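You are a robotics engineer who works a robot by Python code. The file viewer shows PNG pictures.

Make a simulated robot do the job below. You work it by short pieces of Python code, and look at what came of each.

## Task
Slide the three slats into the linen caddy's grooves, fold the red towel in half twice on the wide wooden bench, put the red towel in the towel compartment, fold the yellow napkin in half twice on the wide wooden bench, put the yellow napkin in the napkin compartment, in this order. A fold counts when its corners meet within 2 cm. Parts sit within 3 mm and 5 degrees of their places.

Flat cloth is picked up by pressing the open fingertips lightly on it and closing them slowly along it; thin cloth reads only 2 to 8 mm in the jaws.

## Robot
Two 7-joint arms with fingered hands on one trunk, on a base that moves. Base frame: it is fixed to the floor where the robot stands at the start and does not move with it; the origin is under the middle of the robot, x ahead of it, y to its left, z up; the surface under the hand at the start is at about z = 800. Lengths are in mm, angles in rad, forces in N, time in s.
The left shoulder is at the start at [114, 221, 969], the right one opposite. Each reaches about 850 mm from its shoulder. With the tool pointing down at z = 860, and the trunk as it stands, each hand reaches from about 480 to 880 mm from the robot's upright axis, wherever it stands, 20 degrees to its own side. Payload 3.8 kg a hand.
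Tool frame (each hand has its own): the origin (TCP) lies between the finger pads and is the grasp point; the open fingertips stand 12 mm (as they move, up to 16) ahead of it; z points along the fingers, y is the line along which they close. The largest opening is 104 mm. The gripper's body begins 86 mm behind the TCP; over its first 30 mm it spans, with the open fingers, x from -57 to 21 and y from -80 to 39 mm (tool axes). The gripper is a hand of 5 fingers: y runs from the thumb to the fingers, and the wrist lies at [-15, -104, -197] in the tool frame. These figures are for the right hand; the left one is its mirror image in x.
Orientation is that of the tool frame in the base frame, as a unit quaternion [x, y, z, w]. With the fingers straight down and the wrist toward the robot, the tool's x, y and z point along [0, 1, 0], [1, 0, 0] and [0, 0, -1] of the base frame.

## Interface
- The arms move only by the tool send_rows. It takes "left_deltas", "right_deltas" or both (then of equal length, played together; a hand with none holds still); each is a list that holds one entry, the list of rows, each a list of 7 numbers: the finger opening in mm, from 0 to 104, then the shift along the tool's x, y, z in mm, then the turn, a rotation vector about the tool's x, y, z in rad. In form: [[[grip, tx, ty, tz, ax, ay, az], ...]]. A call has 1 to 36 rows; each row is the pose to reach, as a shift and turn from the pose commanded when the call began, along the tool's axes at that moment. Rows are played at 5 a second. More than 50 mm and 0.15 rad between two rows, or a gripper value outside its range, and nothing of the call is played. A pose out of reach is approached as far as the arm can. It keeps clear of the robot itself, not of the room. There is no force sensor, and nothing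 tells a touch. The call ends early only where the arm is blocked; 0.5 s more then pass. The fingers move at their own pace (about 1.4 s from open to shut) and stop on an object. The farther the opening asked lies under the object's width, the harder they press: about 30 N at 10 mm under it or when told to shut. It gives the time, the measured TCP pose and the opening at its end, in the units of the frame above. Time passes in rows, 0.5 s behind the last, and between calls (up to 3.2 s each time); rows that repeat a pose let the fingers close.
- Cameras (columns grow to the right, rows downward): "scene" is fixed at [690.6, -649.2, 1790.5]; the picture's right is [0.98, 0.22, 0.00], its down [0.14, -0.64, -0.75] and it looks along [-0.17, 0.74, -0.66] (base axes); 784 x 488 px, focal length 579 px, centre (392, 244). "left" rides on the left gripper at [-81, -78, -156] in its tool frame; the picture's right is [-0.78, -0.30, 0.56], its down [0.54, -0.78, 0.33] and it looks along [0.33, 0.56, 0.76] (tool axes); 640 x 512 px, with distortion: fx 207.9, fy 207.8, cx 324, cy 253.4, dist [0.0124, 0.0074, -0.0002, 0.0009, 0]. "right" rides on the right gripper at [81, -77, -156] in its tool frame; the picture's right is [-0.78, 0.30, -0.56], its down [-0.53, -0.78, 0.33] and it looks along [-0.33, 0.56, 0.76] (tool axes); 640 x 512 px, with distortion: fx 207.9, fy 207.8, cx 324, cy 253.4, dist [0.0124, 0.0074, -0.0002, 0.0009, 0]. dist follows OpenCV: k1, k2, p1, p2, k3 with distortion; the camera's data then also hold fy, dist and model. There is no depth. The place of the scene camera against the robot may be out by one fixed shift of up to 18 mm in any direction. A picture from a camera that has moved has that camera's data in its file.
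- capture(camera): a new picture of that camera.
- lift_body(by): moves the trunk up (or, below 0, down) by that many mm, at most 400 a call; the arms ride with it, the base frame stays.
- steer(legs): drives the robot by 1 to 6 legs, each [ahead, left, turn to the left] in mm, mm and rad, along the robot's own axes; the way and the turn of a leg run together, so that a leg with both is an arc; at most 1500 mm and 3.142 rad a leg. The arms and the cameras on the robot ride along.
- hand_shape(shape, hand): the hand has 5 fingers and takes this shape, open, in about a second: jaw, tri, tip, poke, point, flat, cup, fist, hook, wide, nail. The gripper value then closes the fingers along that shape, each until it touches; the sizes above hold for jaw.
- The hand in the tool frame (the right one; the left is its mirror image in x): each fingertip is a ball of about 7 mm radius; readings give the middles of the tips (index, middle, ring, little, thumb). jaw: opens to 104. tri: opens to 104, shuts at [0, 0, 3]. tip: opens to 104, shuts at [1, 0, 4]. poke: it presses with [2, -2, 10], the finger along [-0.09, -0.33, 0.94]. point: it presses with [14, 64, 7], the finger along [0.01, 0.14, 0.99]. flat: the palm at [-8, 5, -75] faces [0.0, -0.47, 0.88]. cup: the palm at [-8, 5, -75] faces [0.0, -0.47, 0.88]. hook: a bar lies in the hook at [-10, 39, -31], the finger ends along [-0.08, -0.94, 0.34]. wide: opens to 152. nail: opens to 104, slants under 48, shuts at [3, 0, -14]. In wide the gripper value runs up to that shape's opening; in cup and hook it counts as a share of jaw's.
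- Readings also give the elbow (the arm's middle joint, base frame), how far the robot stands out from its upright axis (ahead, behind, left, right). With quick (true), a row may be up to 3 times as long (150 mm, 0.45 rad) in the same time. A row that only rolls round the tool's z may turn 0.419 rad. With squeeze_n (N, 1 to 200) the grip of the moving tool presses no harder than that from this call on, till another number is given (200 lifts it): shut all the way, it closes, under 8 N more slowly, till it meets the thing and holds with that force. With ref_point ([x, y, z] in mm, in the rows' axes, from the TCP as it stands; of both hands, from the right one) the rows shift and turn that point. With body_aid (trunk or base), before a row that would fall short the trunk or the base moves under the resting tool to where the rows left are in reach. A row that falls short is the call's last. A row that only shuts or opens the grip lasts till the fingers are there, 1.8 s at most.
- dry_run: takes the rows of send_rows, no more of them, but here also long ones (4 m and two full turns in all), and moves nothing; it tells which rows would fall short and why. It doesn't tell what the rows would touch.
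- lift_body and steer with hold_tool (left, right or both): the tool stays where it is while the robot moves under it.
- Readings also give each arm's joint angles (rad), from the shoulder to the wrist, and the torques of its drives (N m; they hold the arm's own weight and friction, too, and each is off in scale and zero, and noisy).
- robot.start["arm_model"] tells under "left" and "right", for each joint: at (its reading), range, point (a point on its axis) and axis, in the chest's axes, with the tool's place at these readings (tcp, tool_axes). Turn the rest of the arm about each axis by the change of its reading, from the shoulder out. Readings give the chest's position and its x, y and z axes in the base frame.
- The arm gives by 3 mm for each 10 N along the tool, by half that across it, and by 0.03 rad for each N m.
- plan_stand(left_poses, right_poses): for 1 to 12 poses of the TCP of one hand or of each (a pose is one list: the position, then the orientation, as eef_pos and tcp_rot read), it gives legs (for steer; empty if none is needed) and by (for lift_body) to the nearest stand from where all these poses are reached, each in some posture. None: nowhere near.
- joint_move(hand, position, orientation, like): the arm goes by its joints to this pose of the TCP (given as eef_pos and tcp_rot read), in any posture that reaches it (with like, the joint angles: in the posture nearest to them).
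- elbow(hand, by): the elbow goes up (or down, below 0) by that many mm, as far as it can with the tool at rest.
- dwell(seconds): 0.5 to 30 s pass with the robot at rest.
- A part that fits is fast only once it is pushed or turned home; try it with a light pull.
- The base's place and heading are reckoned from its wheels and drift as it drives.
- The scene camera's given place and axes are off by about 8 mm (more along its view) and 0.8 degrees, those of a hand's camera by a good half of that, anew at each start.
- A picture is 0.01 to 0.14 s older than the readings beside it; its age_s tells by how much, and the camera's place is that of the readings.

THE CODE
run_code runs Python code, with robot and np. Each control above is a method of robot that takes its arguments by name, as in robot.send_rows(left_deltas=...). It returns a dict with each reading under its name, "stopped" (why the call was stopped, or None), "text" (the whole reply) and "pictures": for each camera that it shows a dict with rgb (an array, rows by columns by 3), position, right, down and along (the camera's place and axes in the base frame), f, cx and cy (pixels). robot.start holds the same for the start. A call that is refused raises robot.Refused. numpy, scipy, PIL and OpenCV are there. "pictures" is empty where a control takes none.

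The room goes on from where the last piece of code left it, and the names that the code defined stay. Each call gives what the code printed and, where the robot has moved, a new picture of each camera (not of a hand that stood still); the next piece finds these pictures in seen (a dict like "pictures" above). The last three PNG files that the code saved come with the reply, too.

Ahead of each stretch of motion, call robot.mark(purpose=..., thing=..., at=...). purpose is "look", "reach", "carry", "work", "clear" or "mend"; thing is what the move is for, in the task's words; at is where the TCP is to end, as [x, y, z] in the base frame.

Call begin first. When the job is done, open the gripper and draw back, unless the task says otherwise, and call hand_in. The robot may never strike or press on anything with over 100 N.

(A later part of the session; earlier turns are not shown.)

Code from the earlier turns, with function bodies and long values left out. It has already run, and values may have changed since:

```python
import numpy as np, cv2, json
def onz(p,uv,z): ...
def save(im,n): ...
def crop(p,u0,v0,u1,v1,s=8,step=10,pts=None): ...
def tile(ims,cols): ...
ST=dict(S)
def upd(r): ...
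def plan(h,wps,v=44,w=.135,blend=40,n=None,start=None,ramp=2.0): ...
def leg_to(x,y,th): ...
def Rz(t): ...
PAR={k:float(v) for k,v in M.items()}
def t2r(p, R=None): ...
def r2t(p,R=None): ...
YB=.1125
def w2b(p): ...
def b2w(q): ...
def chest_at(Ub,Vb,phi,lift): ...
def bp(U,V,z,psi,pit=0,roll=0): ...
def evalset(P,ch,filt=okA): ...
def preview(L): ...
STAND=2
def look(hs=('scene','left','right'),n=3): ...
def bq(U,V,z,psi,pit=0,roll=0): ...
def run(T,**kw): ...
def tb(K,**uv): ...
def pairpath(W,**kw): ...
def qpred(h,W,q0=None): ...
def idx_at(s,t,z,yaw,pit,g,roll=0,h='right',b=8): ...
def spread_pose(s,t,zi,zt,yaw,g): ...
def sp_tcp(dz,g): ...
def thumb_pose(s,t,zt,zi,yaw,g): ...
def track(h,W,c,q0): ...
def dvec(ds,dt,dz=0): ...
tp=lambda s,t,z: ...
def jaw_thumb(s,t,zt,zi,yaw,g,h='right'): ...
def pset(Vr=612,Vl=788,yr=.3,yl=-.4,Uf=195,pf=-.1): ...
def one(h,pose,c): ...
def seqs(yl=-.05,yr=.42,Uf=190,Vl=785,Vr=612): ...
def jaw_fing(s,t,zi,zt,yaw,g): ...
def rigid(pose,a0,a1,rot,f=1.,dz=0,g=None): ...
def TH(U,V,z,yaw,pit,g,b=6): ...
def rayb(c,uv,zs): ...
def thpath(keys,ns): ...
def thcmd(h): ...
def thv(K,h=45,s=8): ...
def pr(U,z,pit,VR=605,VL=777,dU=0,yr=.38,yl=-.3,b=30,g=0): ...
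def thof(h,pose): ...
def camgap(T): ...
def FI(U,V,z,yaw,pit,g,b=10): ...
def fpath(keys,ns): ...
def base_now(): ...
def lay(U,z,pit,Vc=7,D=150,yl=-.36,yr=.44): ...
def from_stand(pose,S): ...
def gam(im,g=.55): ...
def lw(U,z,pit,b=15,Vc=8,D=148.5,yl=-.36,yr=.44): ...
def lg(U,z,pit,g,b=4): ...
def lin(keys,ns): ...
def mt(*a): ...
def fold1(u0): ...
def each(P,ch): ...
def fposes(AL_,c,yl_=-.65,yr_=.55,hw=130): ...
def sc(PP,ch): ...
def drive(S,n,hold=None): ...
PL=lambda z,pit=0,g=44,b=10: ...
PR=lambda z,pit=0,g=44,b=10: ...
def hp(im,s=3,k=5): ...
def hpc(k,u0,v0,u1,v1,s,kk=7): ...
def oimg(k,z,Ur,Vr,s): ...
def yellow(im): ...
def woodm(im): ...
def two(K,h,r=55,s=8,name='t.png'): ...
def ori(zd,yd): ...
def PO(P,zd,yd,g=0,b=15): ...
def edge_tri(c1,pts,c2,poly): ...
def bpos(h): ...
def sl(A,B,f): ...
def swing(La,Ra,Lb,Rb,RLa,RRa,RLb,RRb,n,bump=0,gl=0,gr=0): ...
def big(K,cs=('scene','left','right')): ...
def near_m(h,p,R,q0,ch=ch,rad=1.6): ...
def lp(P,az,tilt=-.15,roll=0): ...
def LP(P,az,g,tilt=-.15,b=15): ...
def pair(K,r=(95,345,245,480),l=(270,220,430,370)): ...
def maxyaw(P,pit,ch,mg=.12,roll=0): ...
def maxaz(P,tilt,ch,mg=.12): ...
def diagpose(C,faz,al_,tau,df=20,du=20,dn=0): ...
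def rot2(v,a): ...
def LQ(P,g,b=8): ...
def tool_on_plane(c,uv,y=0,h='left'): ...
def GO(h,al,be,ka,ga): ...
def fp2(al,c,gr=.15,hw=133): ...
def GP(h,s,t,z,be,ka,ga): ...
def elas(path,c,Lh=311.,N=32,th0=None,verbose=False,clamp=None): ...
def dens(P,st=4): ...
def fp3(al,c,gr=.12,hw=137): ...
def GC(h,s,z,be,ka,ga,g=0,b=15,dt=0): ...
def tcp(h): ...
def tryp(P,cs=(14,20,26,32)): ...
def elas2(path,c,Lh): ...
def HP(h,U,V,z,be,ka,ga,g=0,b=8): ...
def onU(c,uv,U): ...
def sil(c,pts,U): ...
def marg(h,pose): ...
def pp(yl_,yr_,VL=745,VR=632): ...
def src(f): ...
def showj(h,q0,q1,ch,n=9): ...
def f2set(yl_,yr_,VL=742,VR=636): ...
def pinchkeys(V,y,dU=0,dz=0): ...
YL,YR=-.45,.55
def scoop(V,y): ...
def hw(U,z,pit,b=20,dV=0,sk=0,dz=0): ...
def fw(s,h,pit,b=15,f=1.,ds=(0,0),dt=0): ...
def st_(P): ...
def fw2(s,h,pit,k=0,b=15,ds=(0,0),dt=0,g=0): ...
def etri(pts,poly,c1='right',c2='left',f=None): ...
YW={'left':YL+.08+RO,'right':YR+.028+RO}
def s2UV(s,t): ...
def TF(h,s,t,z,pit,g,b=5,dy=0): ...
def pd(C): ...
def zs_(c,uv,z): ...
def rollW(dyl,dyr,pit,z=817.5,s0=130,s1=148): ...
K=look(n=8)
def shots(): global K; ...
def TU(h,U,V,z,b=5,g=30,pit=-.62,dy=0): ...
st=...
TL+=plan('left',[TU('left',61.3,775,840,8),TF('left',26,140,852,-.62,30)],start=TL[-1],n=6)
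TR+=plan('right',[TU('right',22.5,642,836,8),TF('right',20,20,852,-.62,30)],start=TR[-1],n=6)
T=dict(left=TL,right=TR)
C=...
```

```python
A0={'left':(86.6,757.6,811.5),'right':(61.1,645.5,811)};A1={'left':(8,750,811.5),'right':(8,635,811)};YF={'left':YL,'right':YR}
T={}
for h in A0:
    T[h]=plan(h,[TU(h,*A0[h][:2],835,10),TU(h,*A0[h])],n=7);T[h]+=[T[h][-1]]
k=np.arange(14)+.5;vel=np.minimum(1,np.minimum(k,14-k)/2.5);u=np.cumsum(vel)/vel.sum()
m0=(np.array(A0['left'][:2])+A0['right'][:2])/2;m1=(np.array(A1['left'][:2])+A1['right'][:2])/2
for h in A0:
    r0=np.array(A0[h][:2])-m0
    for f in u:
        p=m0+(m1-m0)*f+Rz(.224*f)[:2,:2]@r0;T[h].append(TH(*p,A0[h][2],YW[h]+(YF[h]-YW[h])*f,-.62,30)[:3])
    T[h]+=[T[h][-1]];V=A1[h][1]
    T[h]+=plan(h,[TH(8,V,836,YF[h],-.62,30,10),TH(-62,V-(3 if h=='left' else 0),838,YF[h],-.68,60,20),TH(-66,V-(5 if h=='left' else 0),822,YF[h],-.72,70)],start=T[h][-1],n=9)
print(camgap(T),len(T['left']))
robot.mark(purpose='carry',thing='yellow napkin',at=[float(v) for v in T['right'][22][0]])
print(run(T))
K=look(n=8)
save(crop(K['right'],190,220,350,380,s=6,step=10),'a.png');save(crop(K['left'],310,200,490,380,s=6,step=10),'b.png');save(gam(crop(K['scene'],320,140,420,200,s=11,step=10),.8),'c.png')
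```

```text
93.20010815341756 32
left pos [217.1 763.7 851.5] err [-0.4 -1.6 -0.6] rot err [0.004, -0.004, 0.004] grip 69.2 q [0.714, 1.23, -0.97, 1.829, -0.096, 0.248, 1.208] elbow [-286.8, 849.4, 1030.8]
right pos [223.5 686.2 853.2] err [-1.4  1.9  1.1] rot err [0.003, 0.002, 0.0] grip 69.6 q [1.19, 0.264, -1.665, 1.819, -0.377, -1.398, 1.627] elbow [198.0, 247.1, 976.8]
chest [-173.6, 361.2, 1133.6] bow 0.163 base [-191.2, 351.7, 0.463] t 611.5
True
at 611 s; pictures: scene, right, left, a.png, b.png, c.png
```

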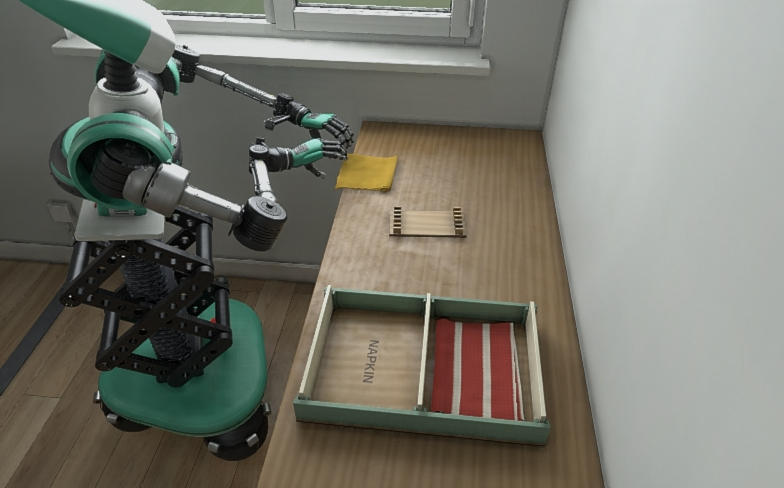

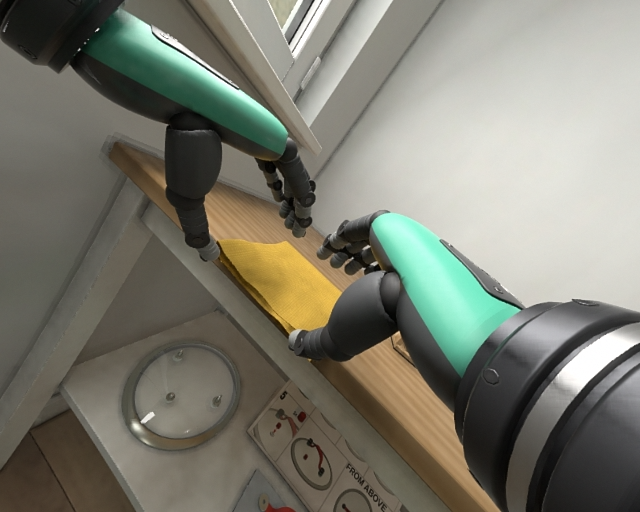

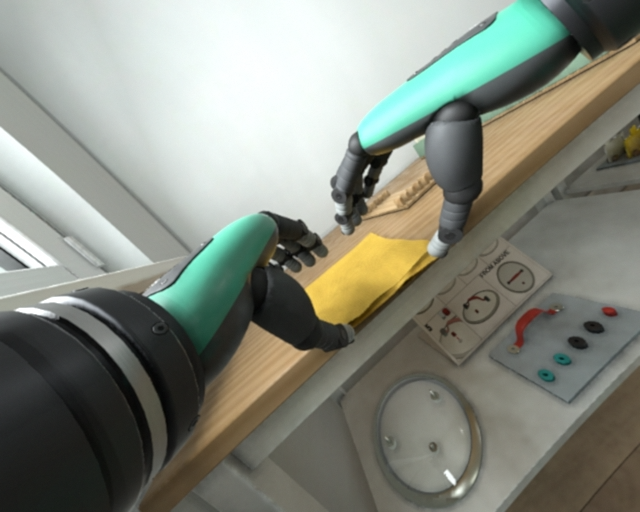

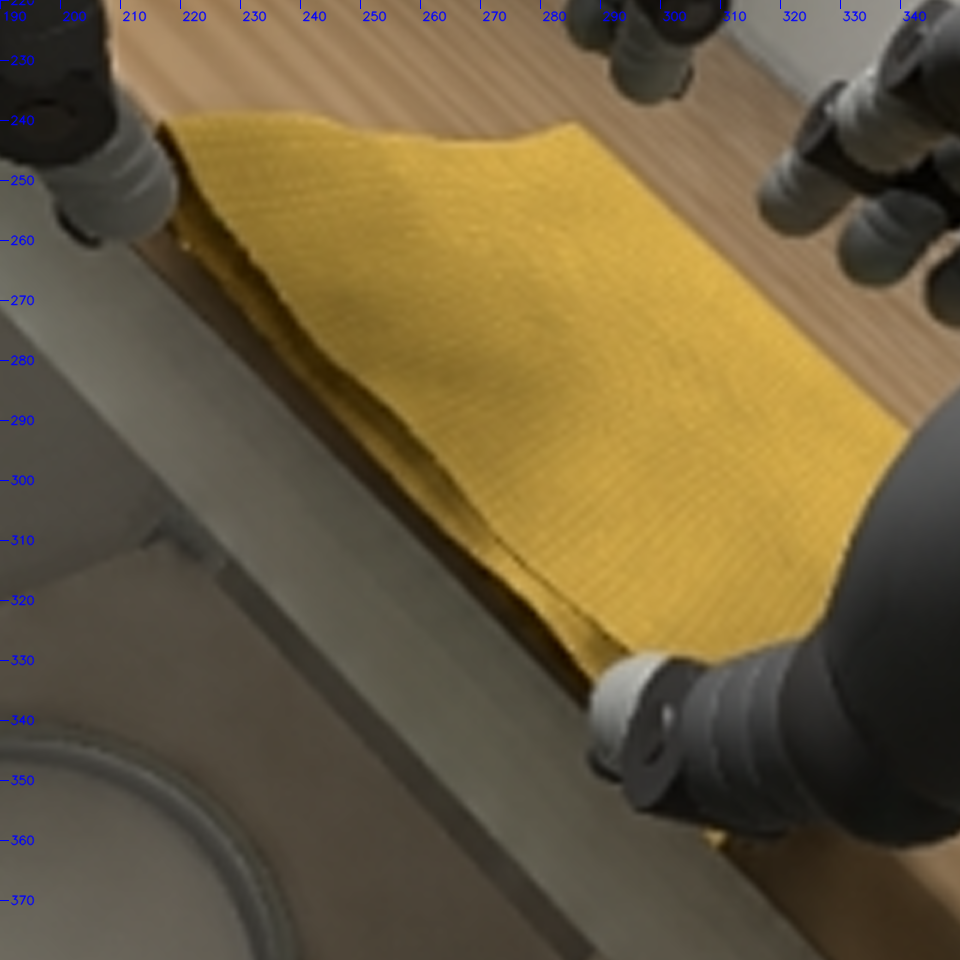

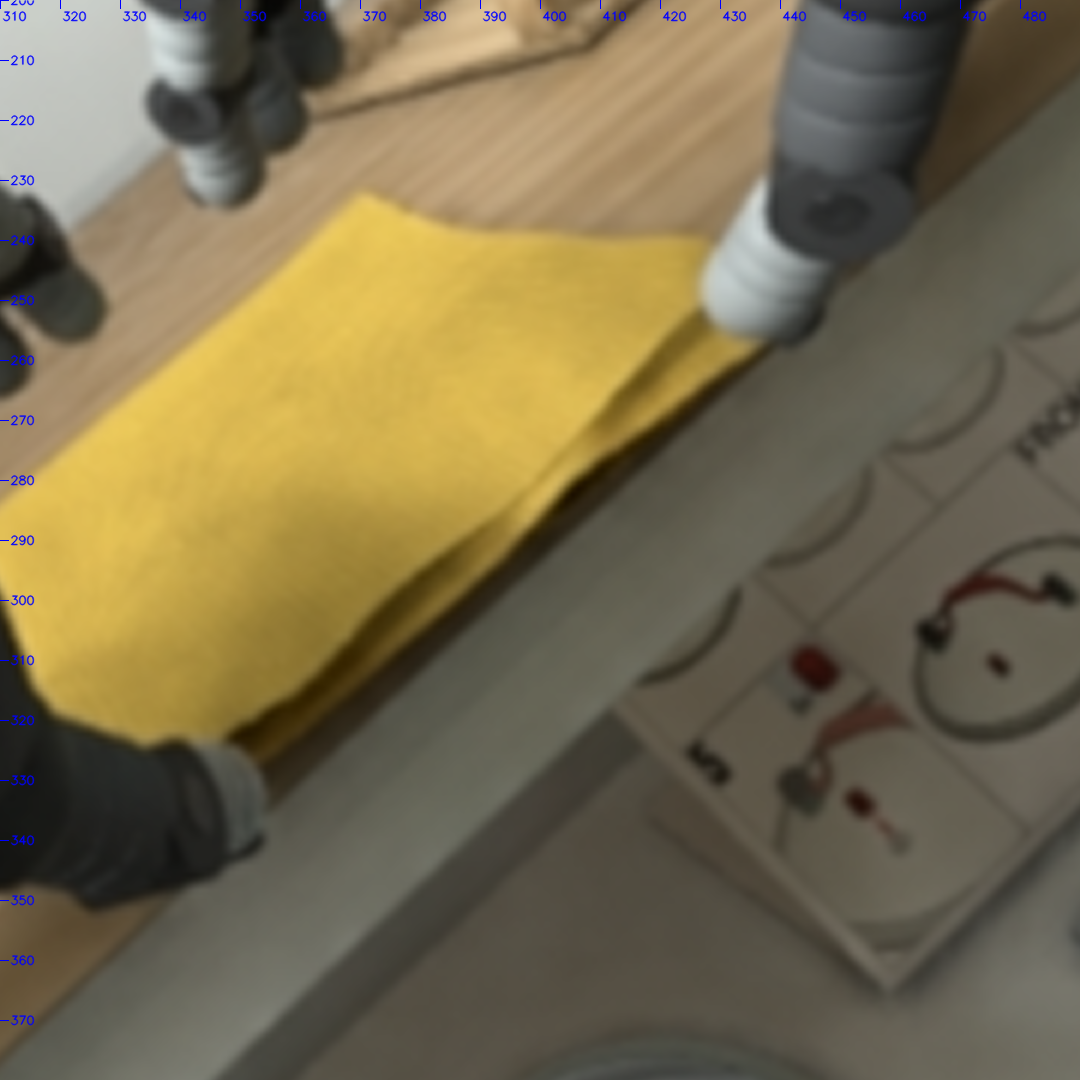

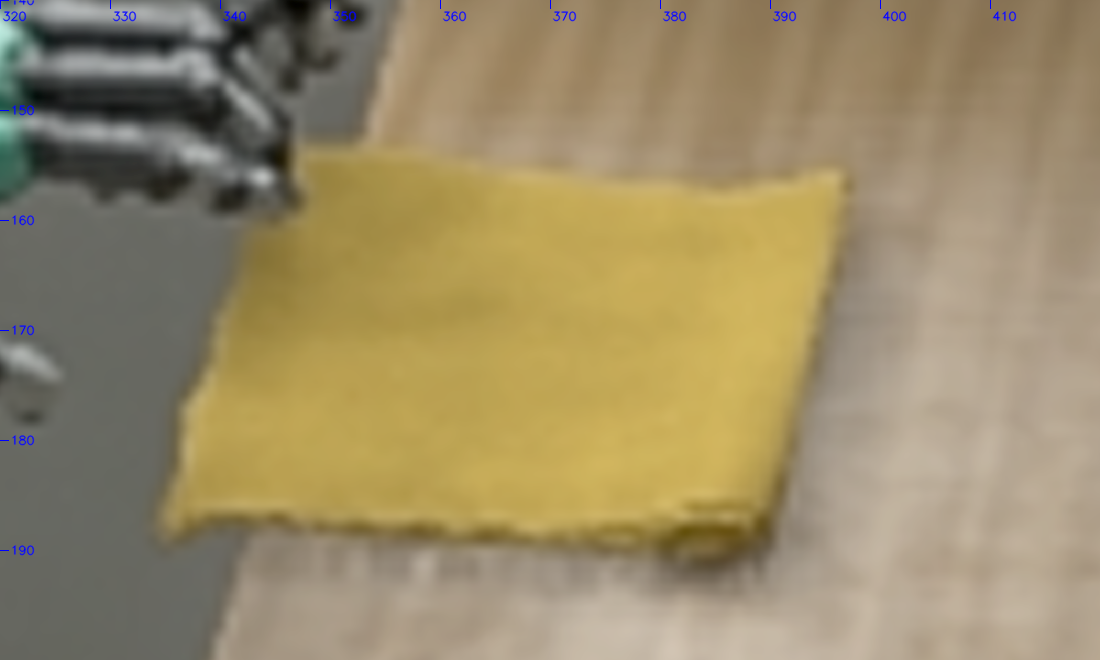

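```python
print('corner',tb(K,right=(310,361.5),scene=(334.5,189.5)))
edgeR=[(310,361.5),(289,334),(279,320),(268,311),(250,293),(235,276),(221,261),(217,252)]
etri([(335.5,185),(336.3,178),(338.5,173.5),(340,168),(342,162)],[(296,329),(285,320),(273,309),(264,297),(255,288),(243,278),(232,263),(222,248)],'scene','right',f=lambda p:p)
for uv in edgeR: print(uv,onU('right',uv,-24),onU('right',uv,-28))
print([rayb('scene',uv,[811])[0] for uv in [(390,187),(393,172),(396.8,157)]],'crest end',tb(K,right=(217,240.5),scene=(344.5,153.5)))
```

```text
corner (array([-29.3, 614.6, 789.3]), [[0.0, -0.2], [-0.0, 0.0]])
(335.5, 185) [296. 329.] [-27.3 640.8 794.9]
(336.3, 178) [288.5 322.9] [-30.3 654.2 802.5]
(338.5, 173.5) [270.1 305.1] [-28.6 680.4 800.7]
(340, 168) [252.8 286.1] [-28.8 707.6 802.1]
(342, 162) [233.9 265.5] [-28.2 738.9 803.1]
(310, 361.5) [-24.  614.  785.5] [-28.  614.4 788.3]
(289, 334) [-24.  647.3 790.1] [-28.  647.  792.8]
(279, 320) [-24.  664.4 793.1] [-28.  663.7 795.8]
(268, 311) [-24.  679.4 791.4] [-28.  678.5 794. ]
(250, 293) [-24.  707.3 791.1] [-28.  705.8 793.7]
(235, 276) [-24.  732.9 792.6] [-28.  730.9 795.2]
(221, 261) [-24.  757.2 793.3] [-28.  754.6 795.9]
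(217, 252) [-24.  767.6 797.7] [-28.  764.8 800.2]
[[133.0, 615.0, 811.0], [133.0, 691.0, 811.0], [136.0, 773.0, 811.0]] crest end (array([-26.3, 774.4, 809.9]), [[0.1, -0.9], [-0.0, 0.3]])
at 611 s; pictures: none, as the robot has not moved
```

```python
print(w2b([0,0,0]))
def layset(Vc=8,D=114):
    o=[]
    for h,V,y in (('left',Vc+D/2,YL),('right',Vc-D/2,YR)):
        o+=[(h,bp(250,V,1050,y,-.4)),(h,bp(252,V,950,y,-.4)),(h,bp(170,V,900,y,-.35)),(h,bp(122,V,843,y*1.2,-.2)),(h,bp(120,V,930,y*1.2,-.2))]
    return o
out=[]
for Ub in (-460,-420,-380,-340):
  for Vb in (-60,0,60,120):
    for ph in (-.1,0,.1,.2):
      for lift in (130,):
        m=evalset(layset(),chest_at(Ub,Vb,ph,lift));out.append((round(float(m.min()),2),Ub,Vb,ph,lift,int(m.argmin())))
out.sort(reverse=True);print(out[:14])
```

```text
[-335.5    0.     0. ]
[(0.73, -460, 120, -0.1, 130, 4), (0.69, -460, 60, 0, 130, 9), (0.68, -460, 120, 0, 130, 0), (0.68, -460, -60, 0.1, 130, 9), (0.67, -460, 0, 0, 130, 4), (0.64, -460, -60, 0, 130, 4), (0.63, -460, 60, -0.1, 130, 4), (0.62, -460, 0, 0.1, 130, 9), (0.6, -460, 60, 0.1, 130, 9), (0.58, -460, -60, 0.2, 130, 9), (0.57, -420, 120, -0.1, 130, 4), (0.57, -460, 0, -0.1, 130, 4), (0.55, -460, -60, -0.1, 130, 4), (0.53, -420, 120, 0, 130, 9)]
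at 611 s; pictures: none, as the robot has not moved
```

```python
VL,VR=750,638
def scoop(V,y): return [TH(-52,V,772,y,-.72,80,b=14),TH(-18,V,768,y,-.72,80,b=5),TH(-15,V,780,y,-.7,72),TH(-13.5,V,793,y,-.67,60),TH(-9,V,807,y,-.62,48)]
T=pairpath(list(zip(scoop(VL,YL),scoop(VR,YR))),v=10,w=.05,ramp=1.5);print(len(T['left']),camgap(T))
robot.mark(purpose='reach',thing='yellow napkin',at=[float(v) for v in T['right'][-1][0]])
print(run(T))
K=look(n=6);save(crop(K['right'],170,170,355,350,s=6),'a.png');save(crop(K['left'],300,170,480,340,s=6),'b.png');save(gam(crop(K['scene'],320,140,420,200,s=11,step=10),.8),'c.png')
```

```text
13 91.6022441036369
left pos [266.1 778.3 825.4] err [-1.8 -0.1 -2.1] rot err [-0.001, -0.002, 0.003] grip 53.5 q [1.098, 1.087, -1.339, 1.614, -0.279, 0.248, 1.459] elbow [-229.0, 857.5, 1036.5]
right pos [275.2 689.5 828. ] err [-1.2 -0.2  0.5] rot err [0.004, 0.002, -0.002] grip 49.7 q [1.225, 0.291, -1.627, 1.689, -0.236, -1.227, 1.611] elbow [206.2, 242.1, 985.6]
chest [-173.5, 361.3, 1133.5] bow 0.164 base [-191.2, 351.7, 0.463] t 614.6
True
at 615 s; pictures: scene, right, left, a.png, b.png, c.png
```

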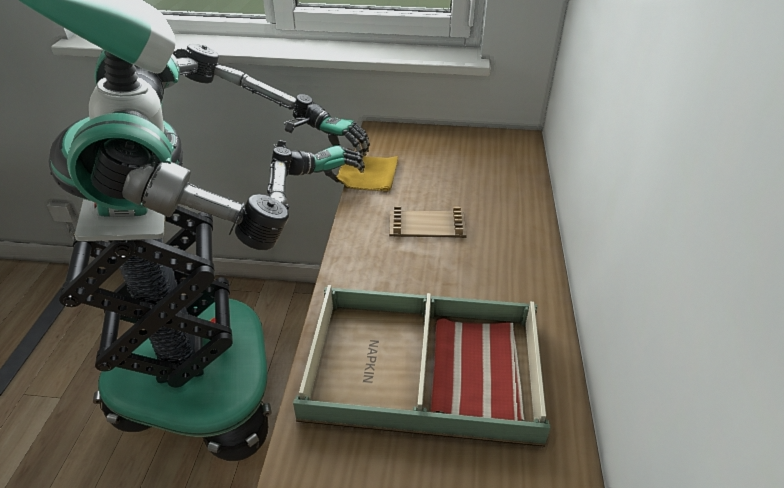

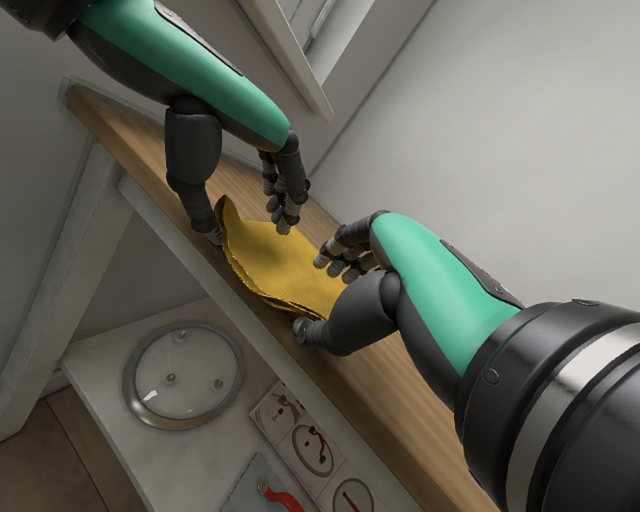

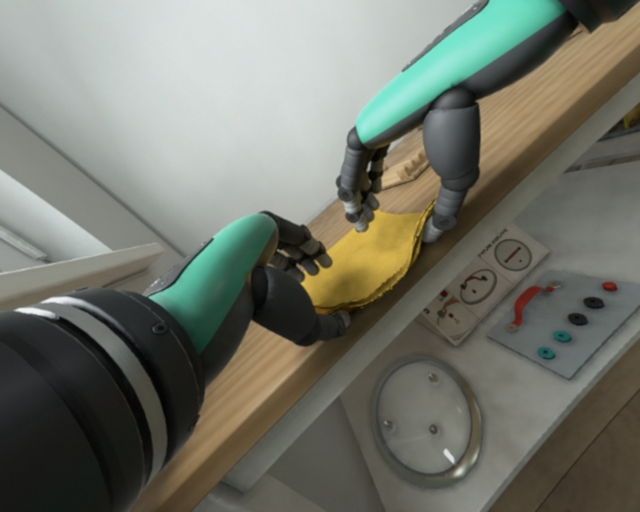

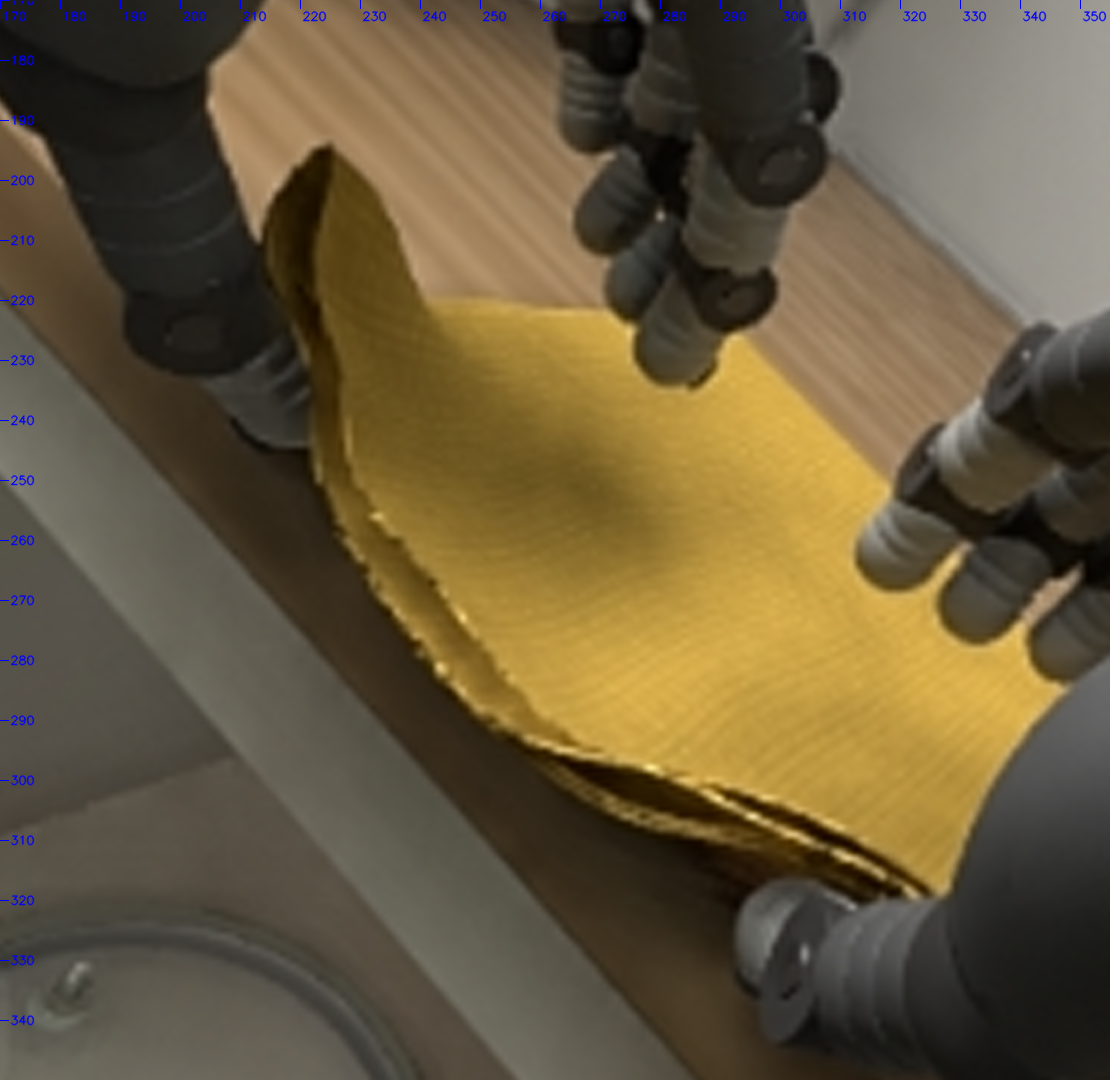

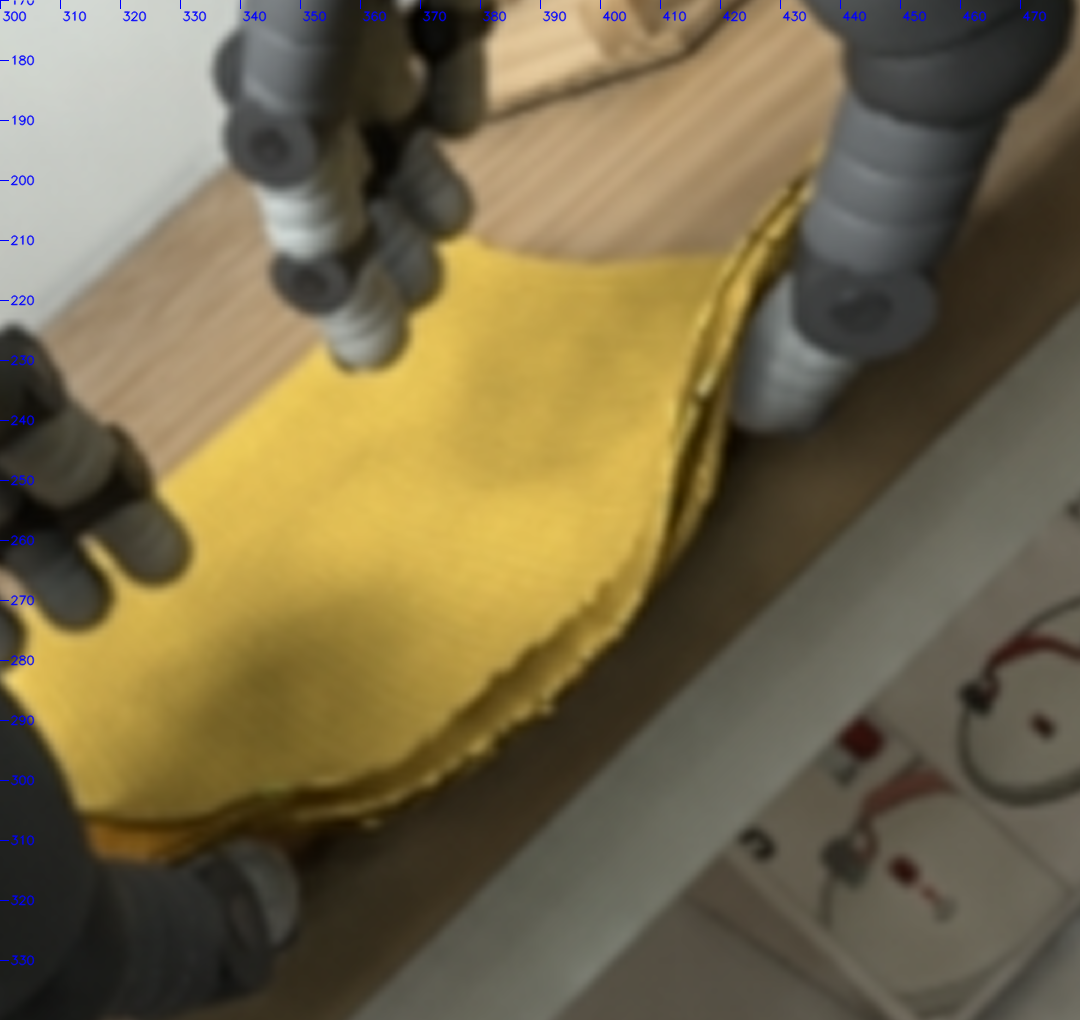

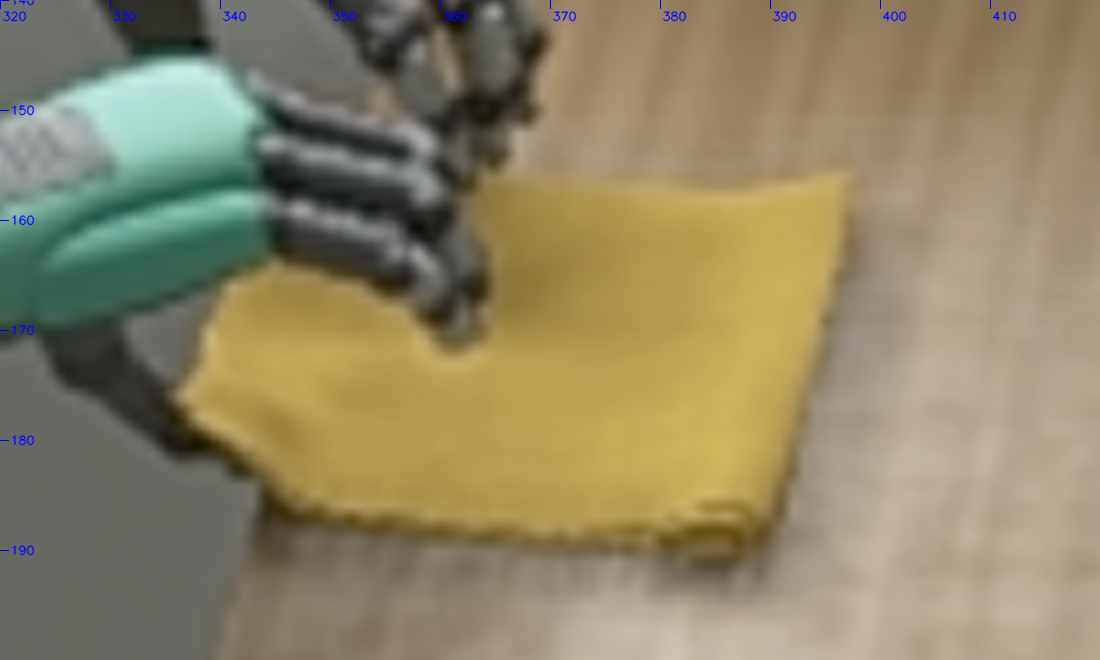

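```python
T={h:thpath([(-9,V,807,y,-.62,48),(-6.5,V,811,y,-.61,24),(-5,V,813,y,-.6,0)],[3,4]) for h,V,y in (('left',VL,YL),('right',VR,YR))}
for h in T: T[h]+=[T[h][-1]]*3
print(run(T))
K=look(n=6);save(crop(K['right'],200,160,355,330,s=6),'a.png');save(crop(K['left'],290,160,460,310,s=6),'b.png');save(gam(crop(K['scene'],320,140,420,200,s=11,step=10),.8),'c.png');print(tcp('left'),tcp('right'))
```

```text
left pos [252.7 783.7 819.3] err [-0.9 -1.7 -0.2] rot err [-0.004, -0.004, 0.001] grip 0.4 q [1.086, 1.119, -1.342, 1.627, -0.276, 0.262, 1.454] elbow [-235.8, 854.8, 1040.9]
right pos [264.5 678.1 820.2] err [-0.5 -0.2  0.7] rot err [0.005, 0.003, -0.0] grip 0.0 q [1.203, 0.314, -1.63, 1.733, -0.239, -1.251, 1.606] elbow [205.2, 233.3, 977.6]
chest [-173.7, 361.1, 1133.6] bow 0.163 base [-191.2, 351.7, 0.463] t 617.4
True
[ -2.  746.5 819.3] [ -1.7 640.2 820.2]
at 619 s; pictures: scene, right, left, a.png, b.png, c.png
```

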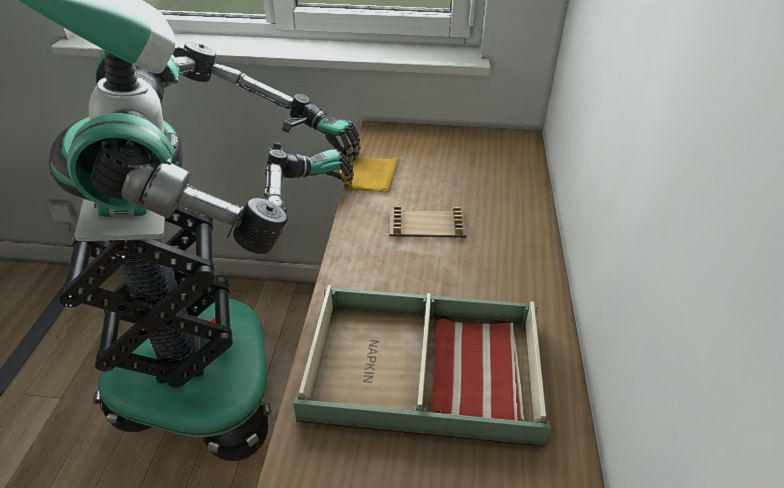

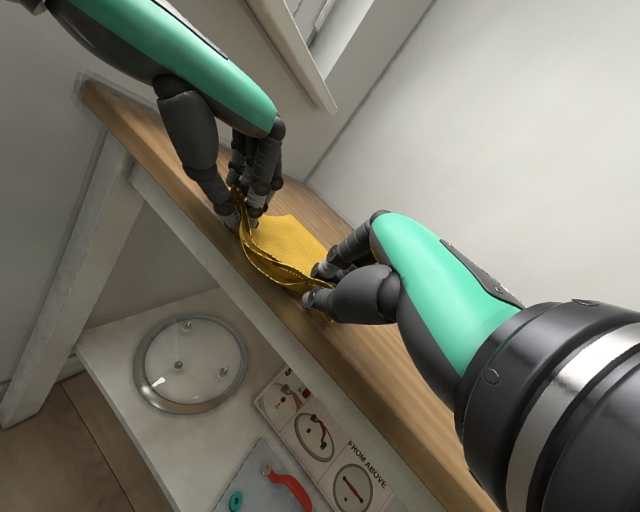

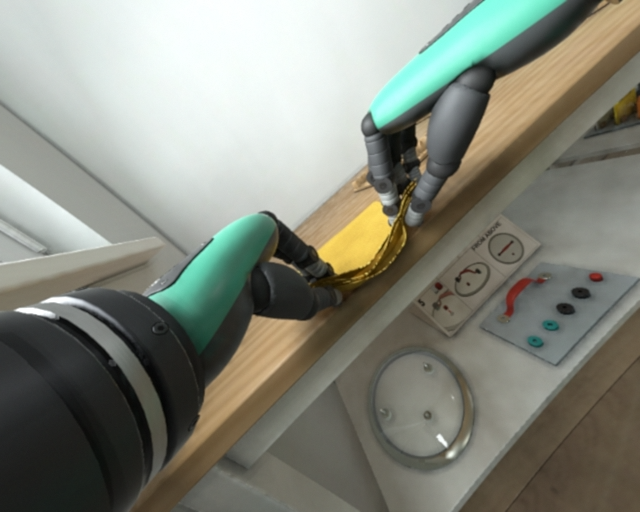

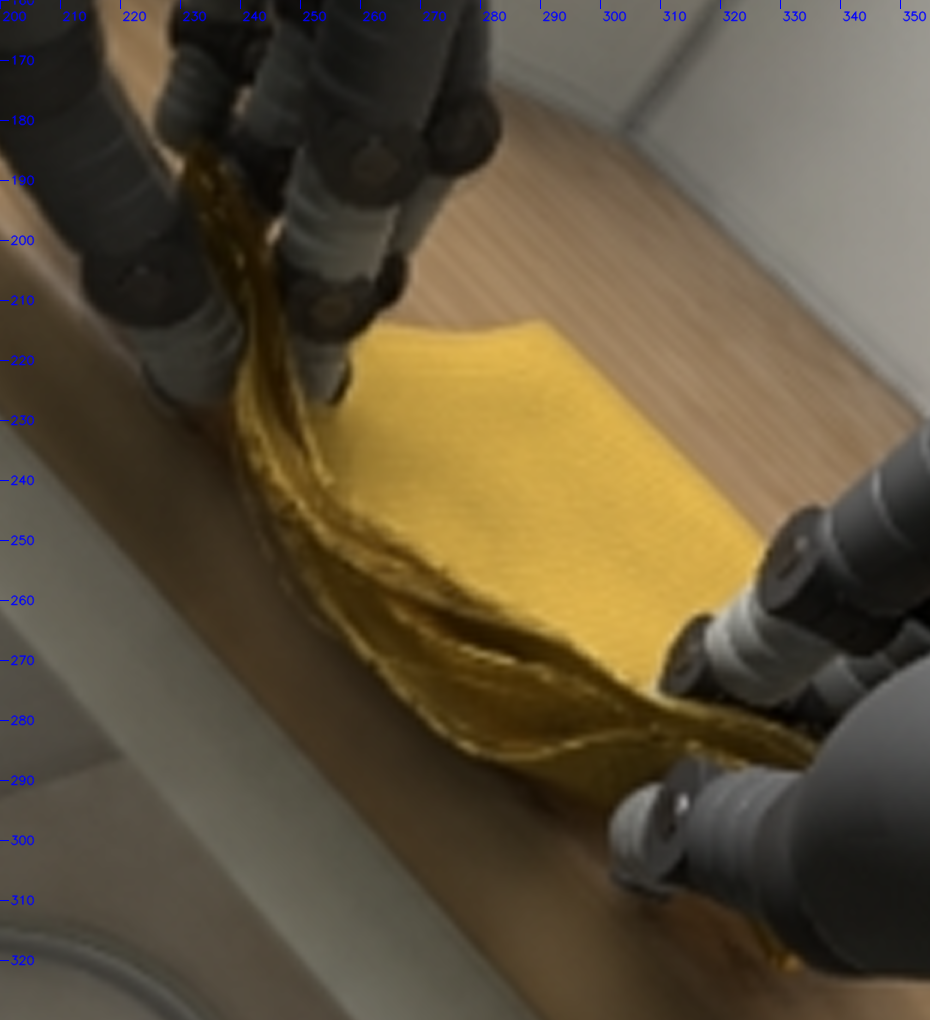

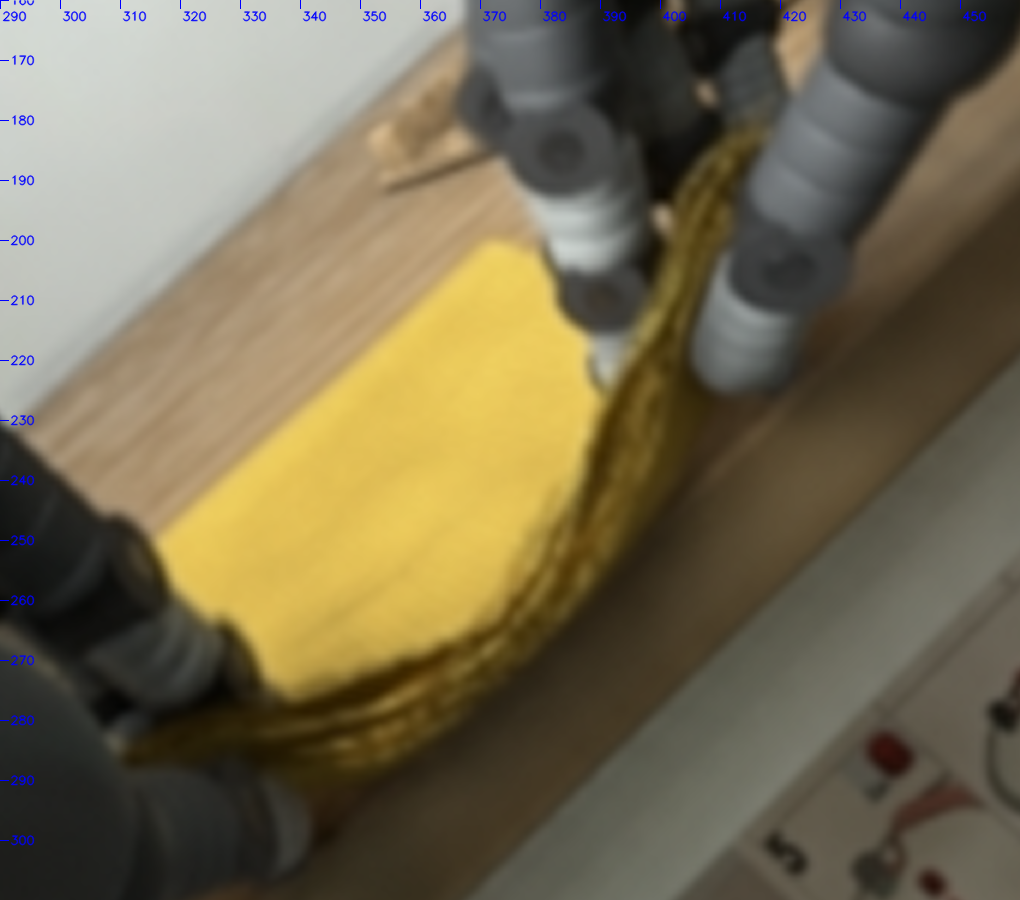

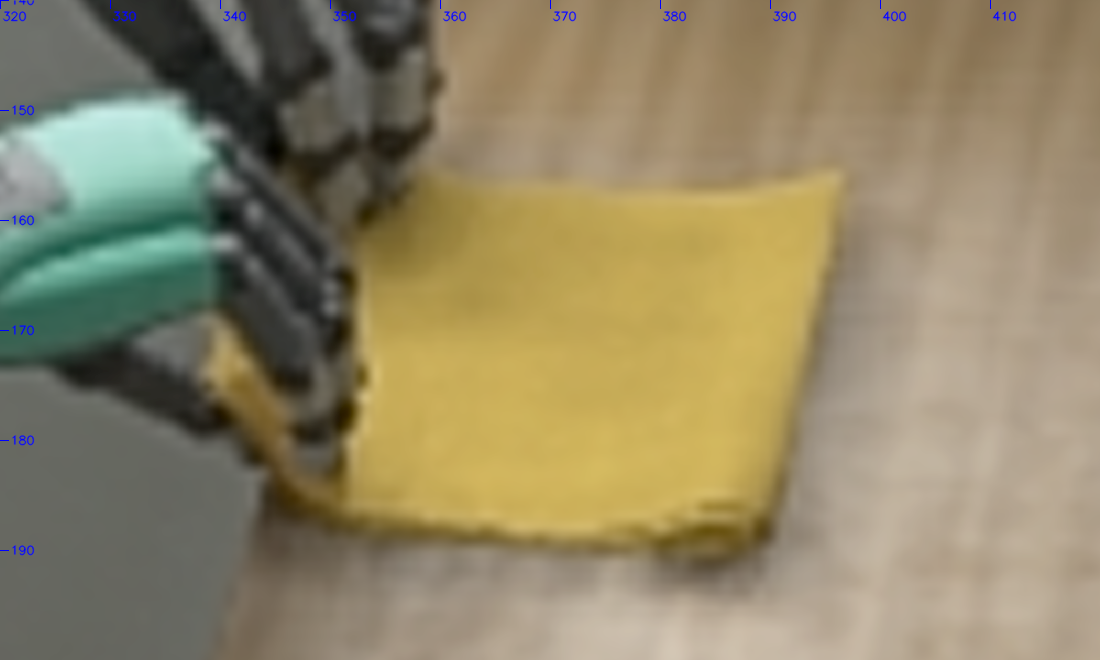

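```python
fr=[robot.capture(camera='right') for i in range(4)];print([f['time'] if 'time' in f else f['text'][:80] for f in fr])
save(tile([crop(f['pictures']['right'],220,175,345,305,s=5,step=20) for f in fr],2),'a.png')
```

```text
['taken', 'taken', 'taken', 'taken']
at 625 s; pictures: a.png
```

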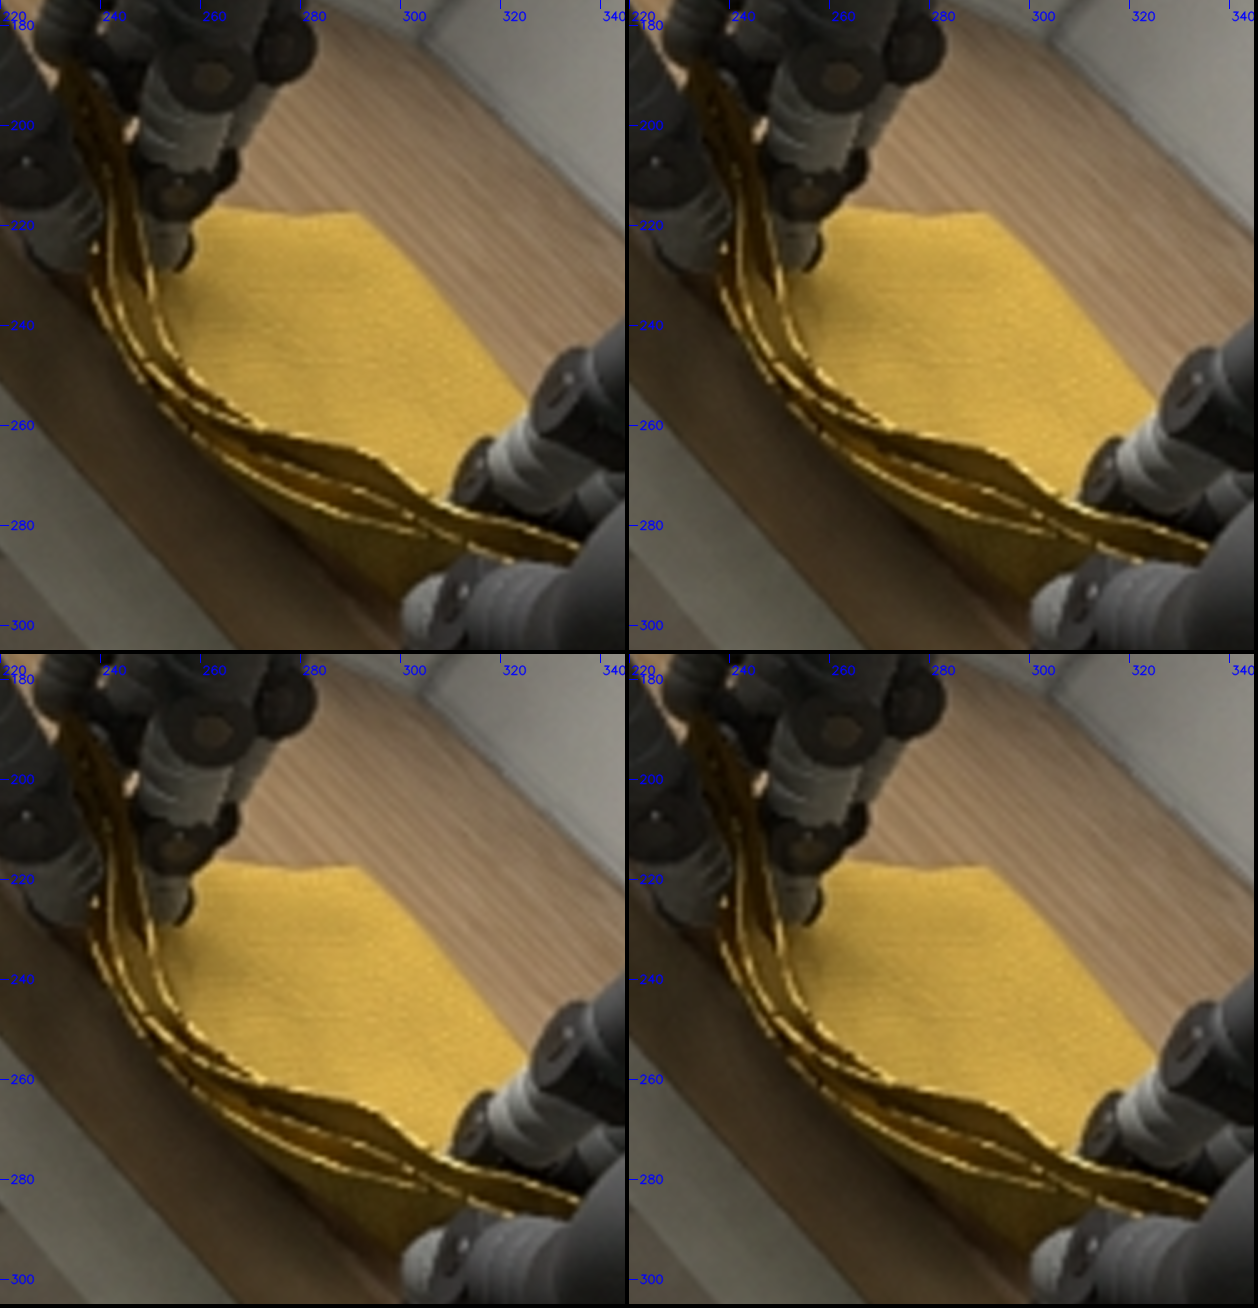

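```python
S9=np.array([-460,-30,.1]);DH=107
def cw(U,Vc,z,pit,b=20,yl=None,yr=None,g=0,D=None):
    D=D or DH
    return ((*bq(U,Vc+D/2,z,YL if yl is None else yl,pit),g,b),(*bq(U,Vc-D/2,z,YR if yr is None else yr,pit),g,b))
fin=tuple((*from_stand(bp(200,8+sg*DH/2,1065,y,-.42),S9),0) for sg,y in ((1,YL),(-1,YR)))
print([w2b(r2t(f[0])).round() for f in fin])
T=pairpath([cw(25,694,890,-.55,30),cw(95,694,975,-.48,40),cw(120,670,1040,-.44,40),fin],v=24,w=.06,ramp=3);print(len(T['left']),camgap(T))
for h in T:
    for q,e in qpred(h,T[h],ST[h+'_joint angles'])[::5]+qpred(h,T[h],ST[h+'_joint angles'])[-1:]: print(h,q,e)
robot.mark(purpose='carry',thing='yellow napkin',at=[float(v) for v in t2r(b2w([250,8,955]))])
print(run(T))
b=t2r(b2w([S9[0],S9[1],0]));preview(leg_to(b[0],b[1],YB+S9[2]-PAR['b%d_2'%STAND]))
```

```text
[array([ 126.,  620., 1065.]), array([ 153.,  516., 1065.])]
19 92.8431615256038
left [ 1.12  1.12 -1.37  1.63 -0.3   0.26  1.49] [-478.  872. 1044.]
left [ 1.69  1.06 -1.8   1.61 -0.56  0.27  2.02] [-439.  877. 1114.]
left [ 1.96  0.83 -1.9   1.37 -0.73  0.44  2.4 ] [-378.  852. 1167.]
left [ 2.49  0.45 -2.49  1.53 -0.61  0.12  2.93] [-350.  770. 1297.]
left [ 2.29  0.56 -2.1   1.58  1.36 -0.42  0.78] [-343.  798. 1252.]
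right [ 1.24  0.32 -1.66  1.74 -0.21 -1.26  1.62] [-100.  207.  989.]
right [ 1.32  0.35 -1.43  1.77  0.06 -1.24  1.36] [ -87.  200. 1018.]
right [ 1.39  0.33 -1.15  1.64  0.33 -1.23  1.01] [ -79.  208. 1042.]
right [ 1.33  0.53 -0.86  1.71  0.68 -1.16  0.56] [ -80.  145. 1040.]
right [ 1.28  0.58 -0.74  1.7   0.82 -1.14  0.37] [ -85.  126. 1034.]
STOPPED stopped in row 8 (right hand): the arm was blocked; the commanded pose is now the measured one
left pos [290.2 789.  906. ] err [-103.1  117.4 -159. ] rot err [-0.031, -0.121, -0.256] grip 0.4 q [0.77, 0.848, -0.552, 1.628, -1.548, 0.696, 2.51] elbow [-207.1, 825.2, 973.6]
right pos [297.  682.3 906.7] err [-134.3  110.7 -158.3] rot err [0.089, -0.083, -0.254] grip 0.0 q [1.34, 0.358, -1.473, 1.798, 0.052, -1.258, 1.403] elbow [226.4, 230.8, 1022.2]
chest [-175.2, 361.2, 1133.6] bow 0.164 base [-191.2, 351.8, 0.463] t 628.2
False
[-486.  371.    0.] L [ 41. 751. 906.] [-449.  843.  974.] R [ 36. 645. 907.] [ -85.  204. 1022.]
[-470.  273.    0.] L [ 81. 619. 906.] [-402.  742.  974.] R [ 69. 513. 907.] [ -80.   81. 1022.]
[-459.  174.    0.] L [112. 485. 906.] [-362.  638.  974.] R [ 93. 379. 907.] [ -83.  -42. 1022.]
[-455.   75.    0.] L [135. 348. 906.] [-329.  532.  974.] R [109. 245. 907.] [ -93. -165. 1022.]
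[-458.  -24.    0.] L [148. 211. 906.] [-303.  423.  974.] R [116. 109. 907.] [-112. -287. 1022.]
at 628 s; pictures: scene, right, left
```

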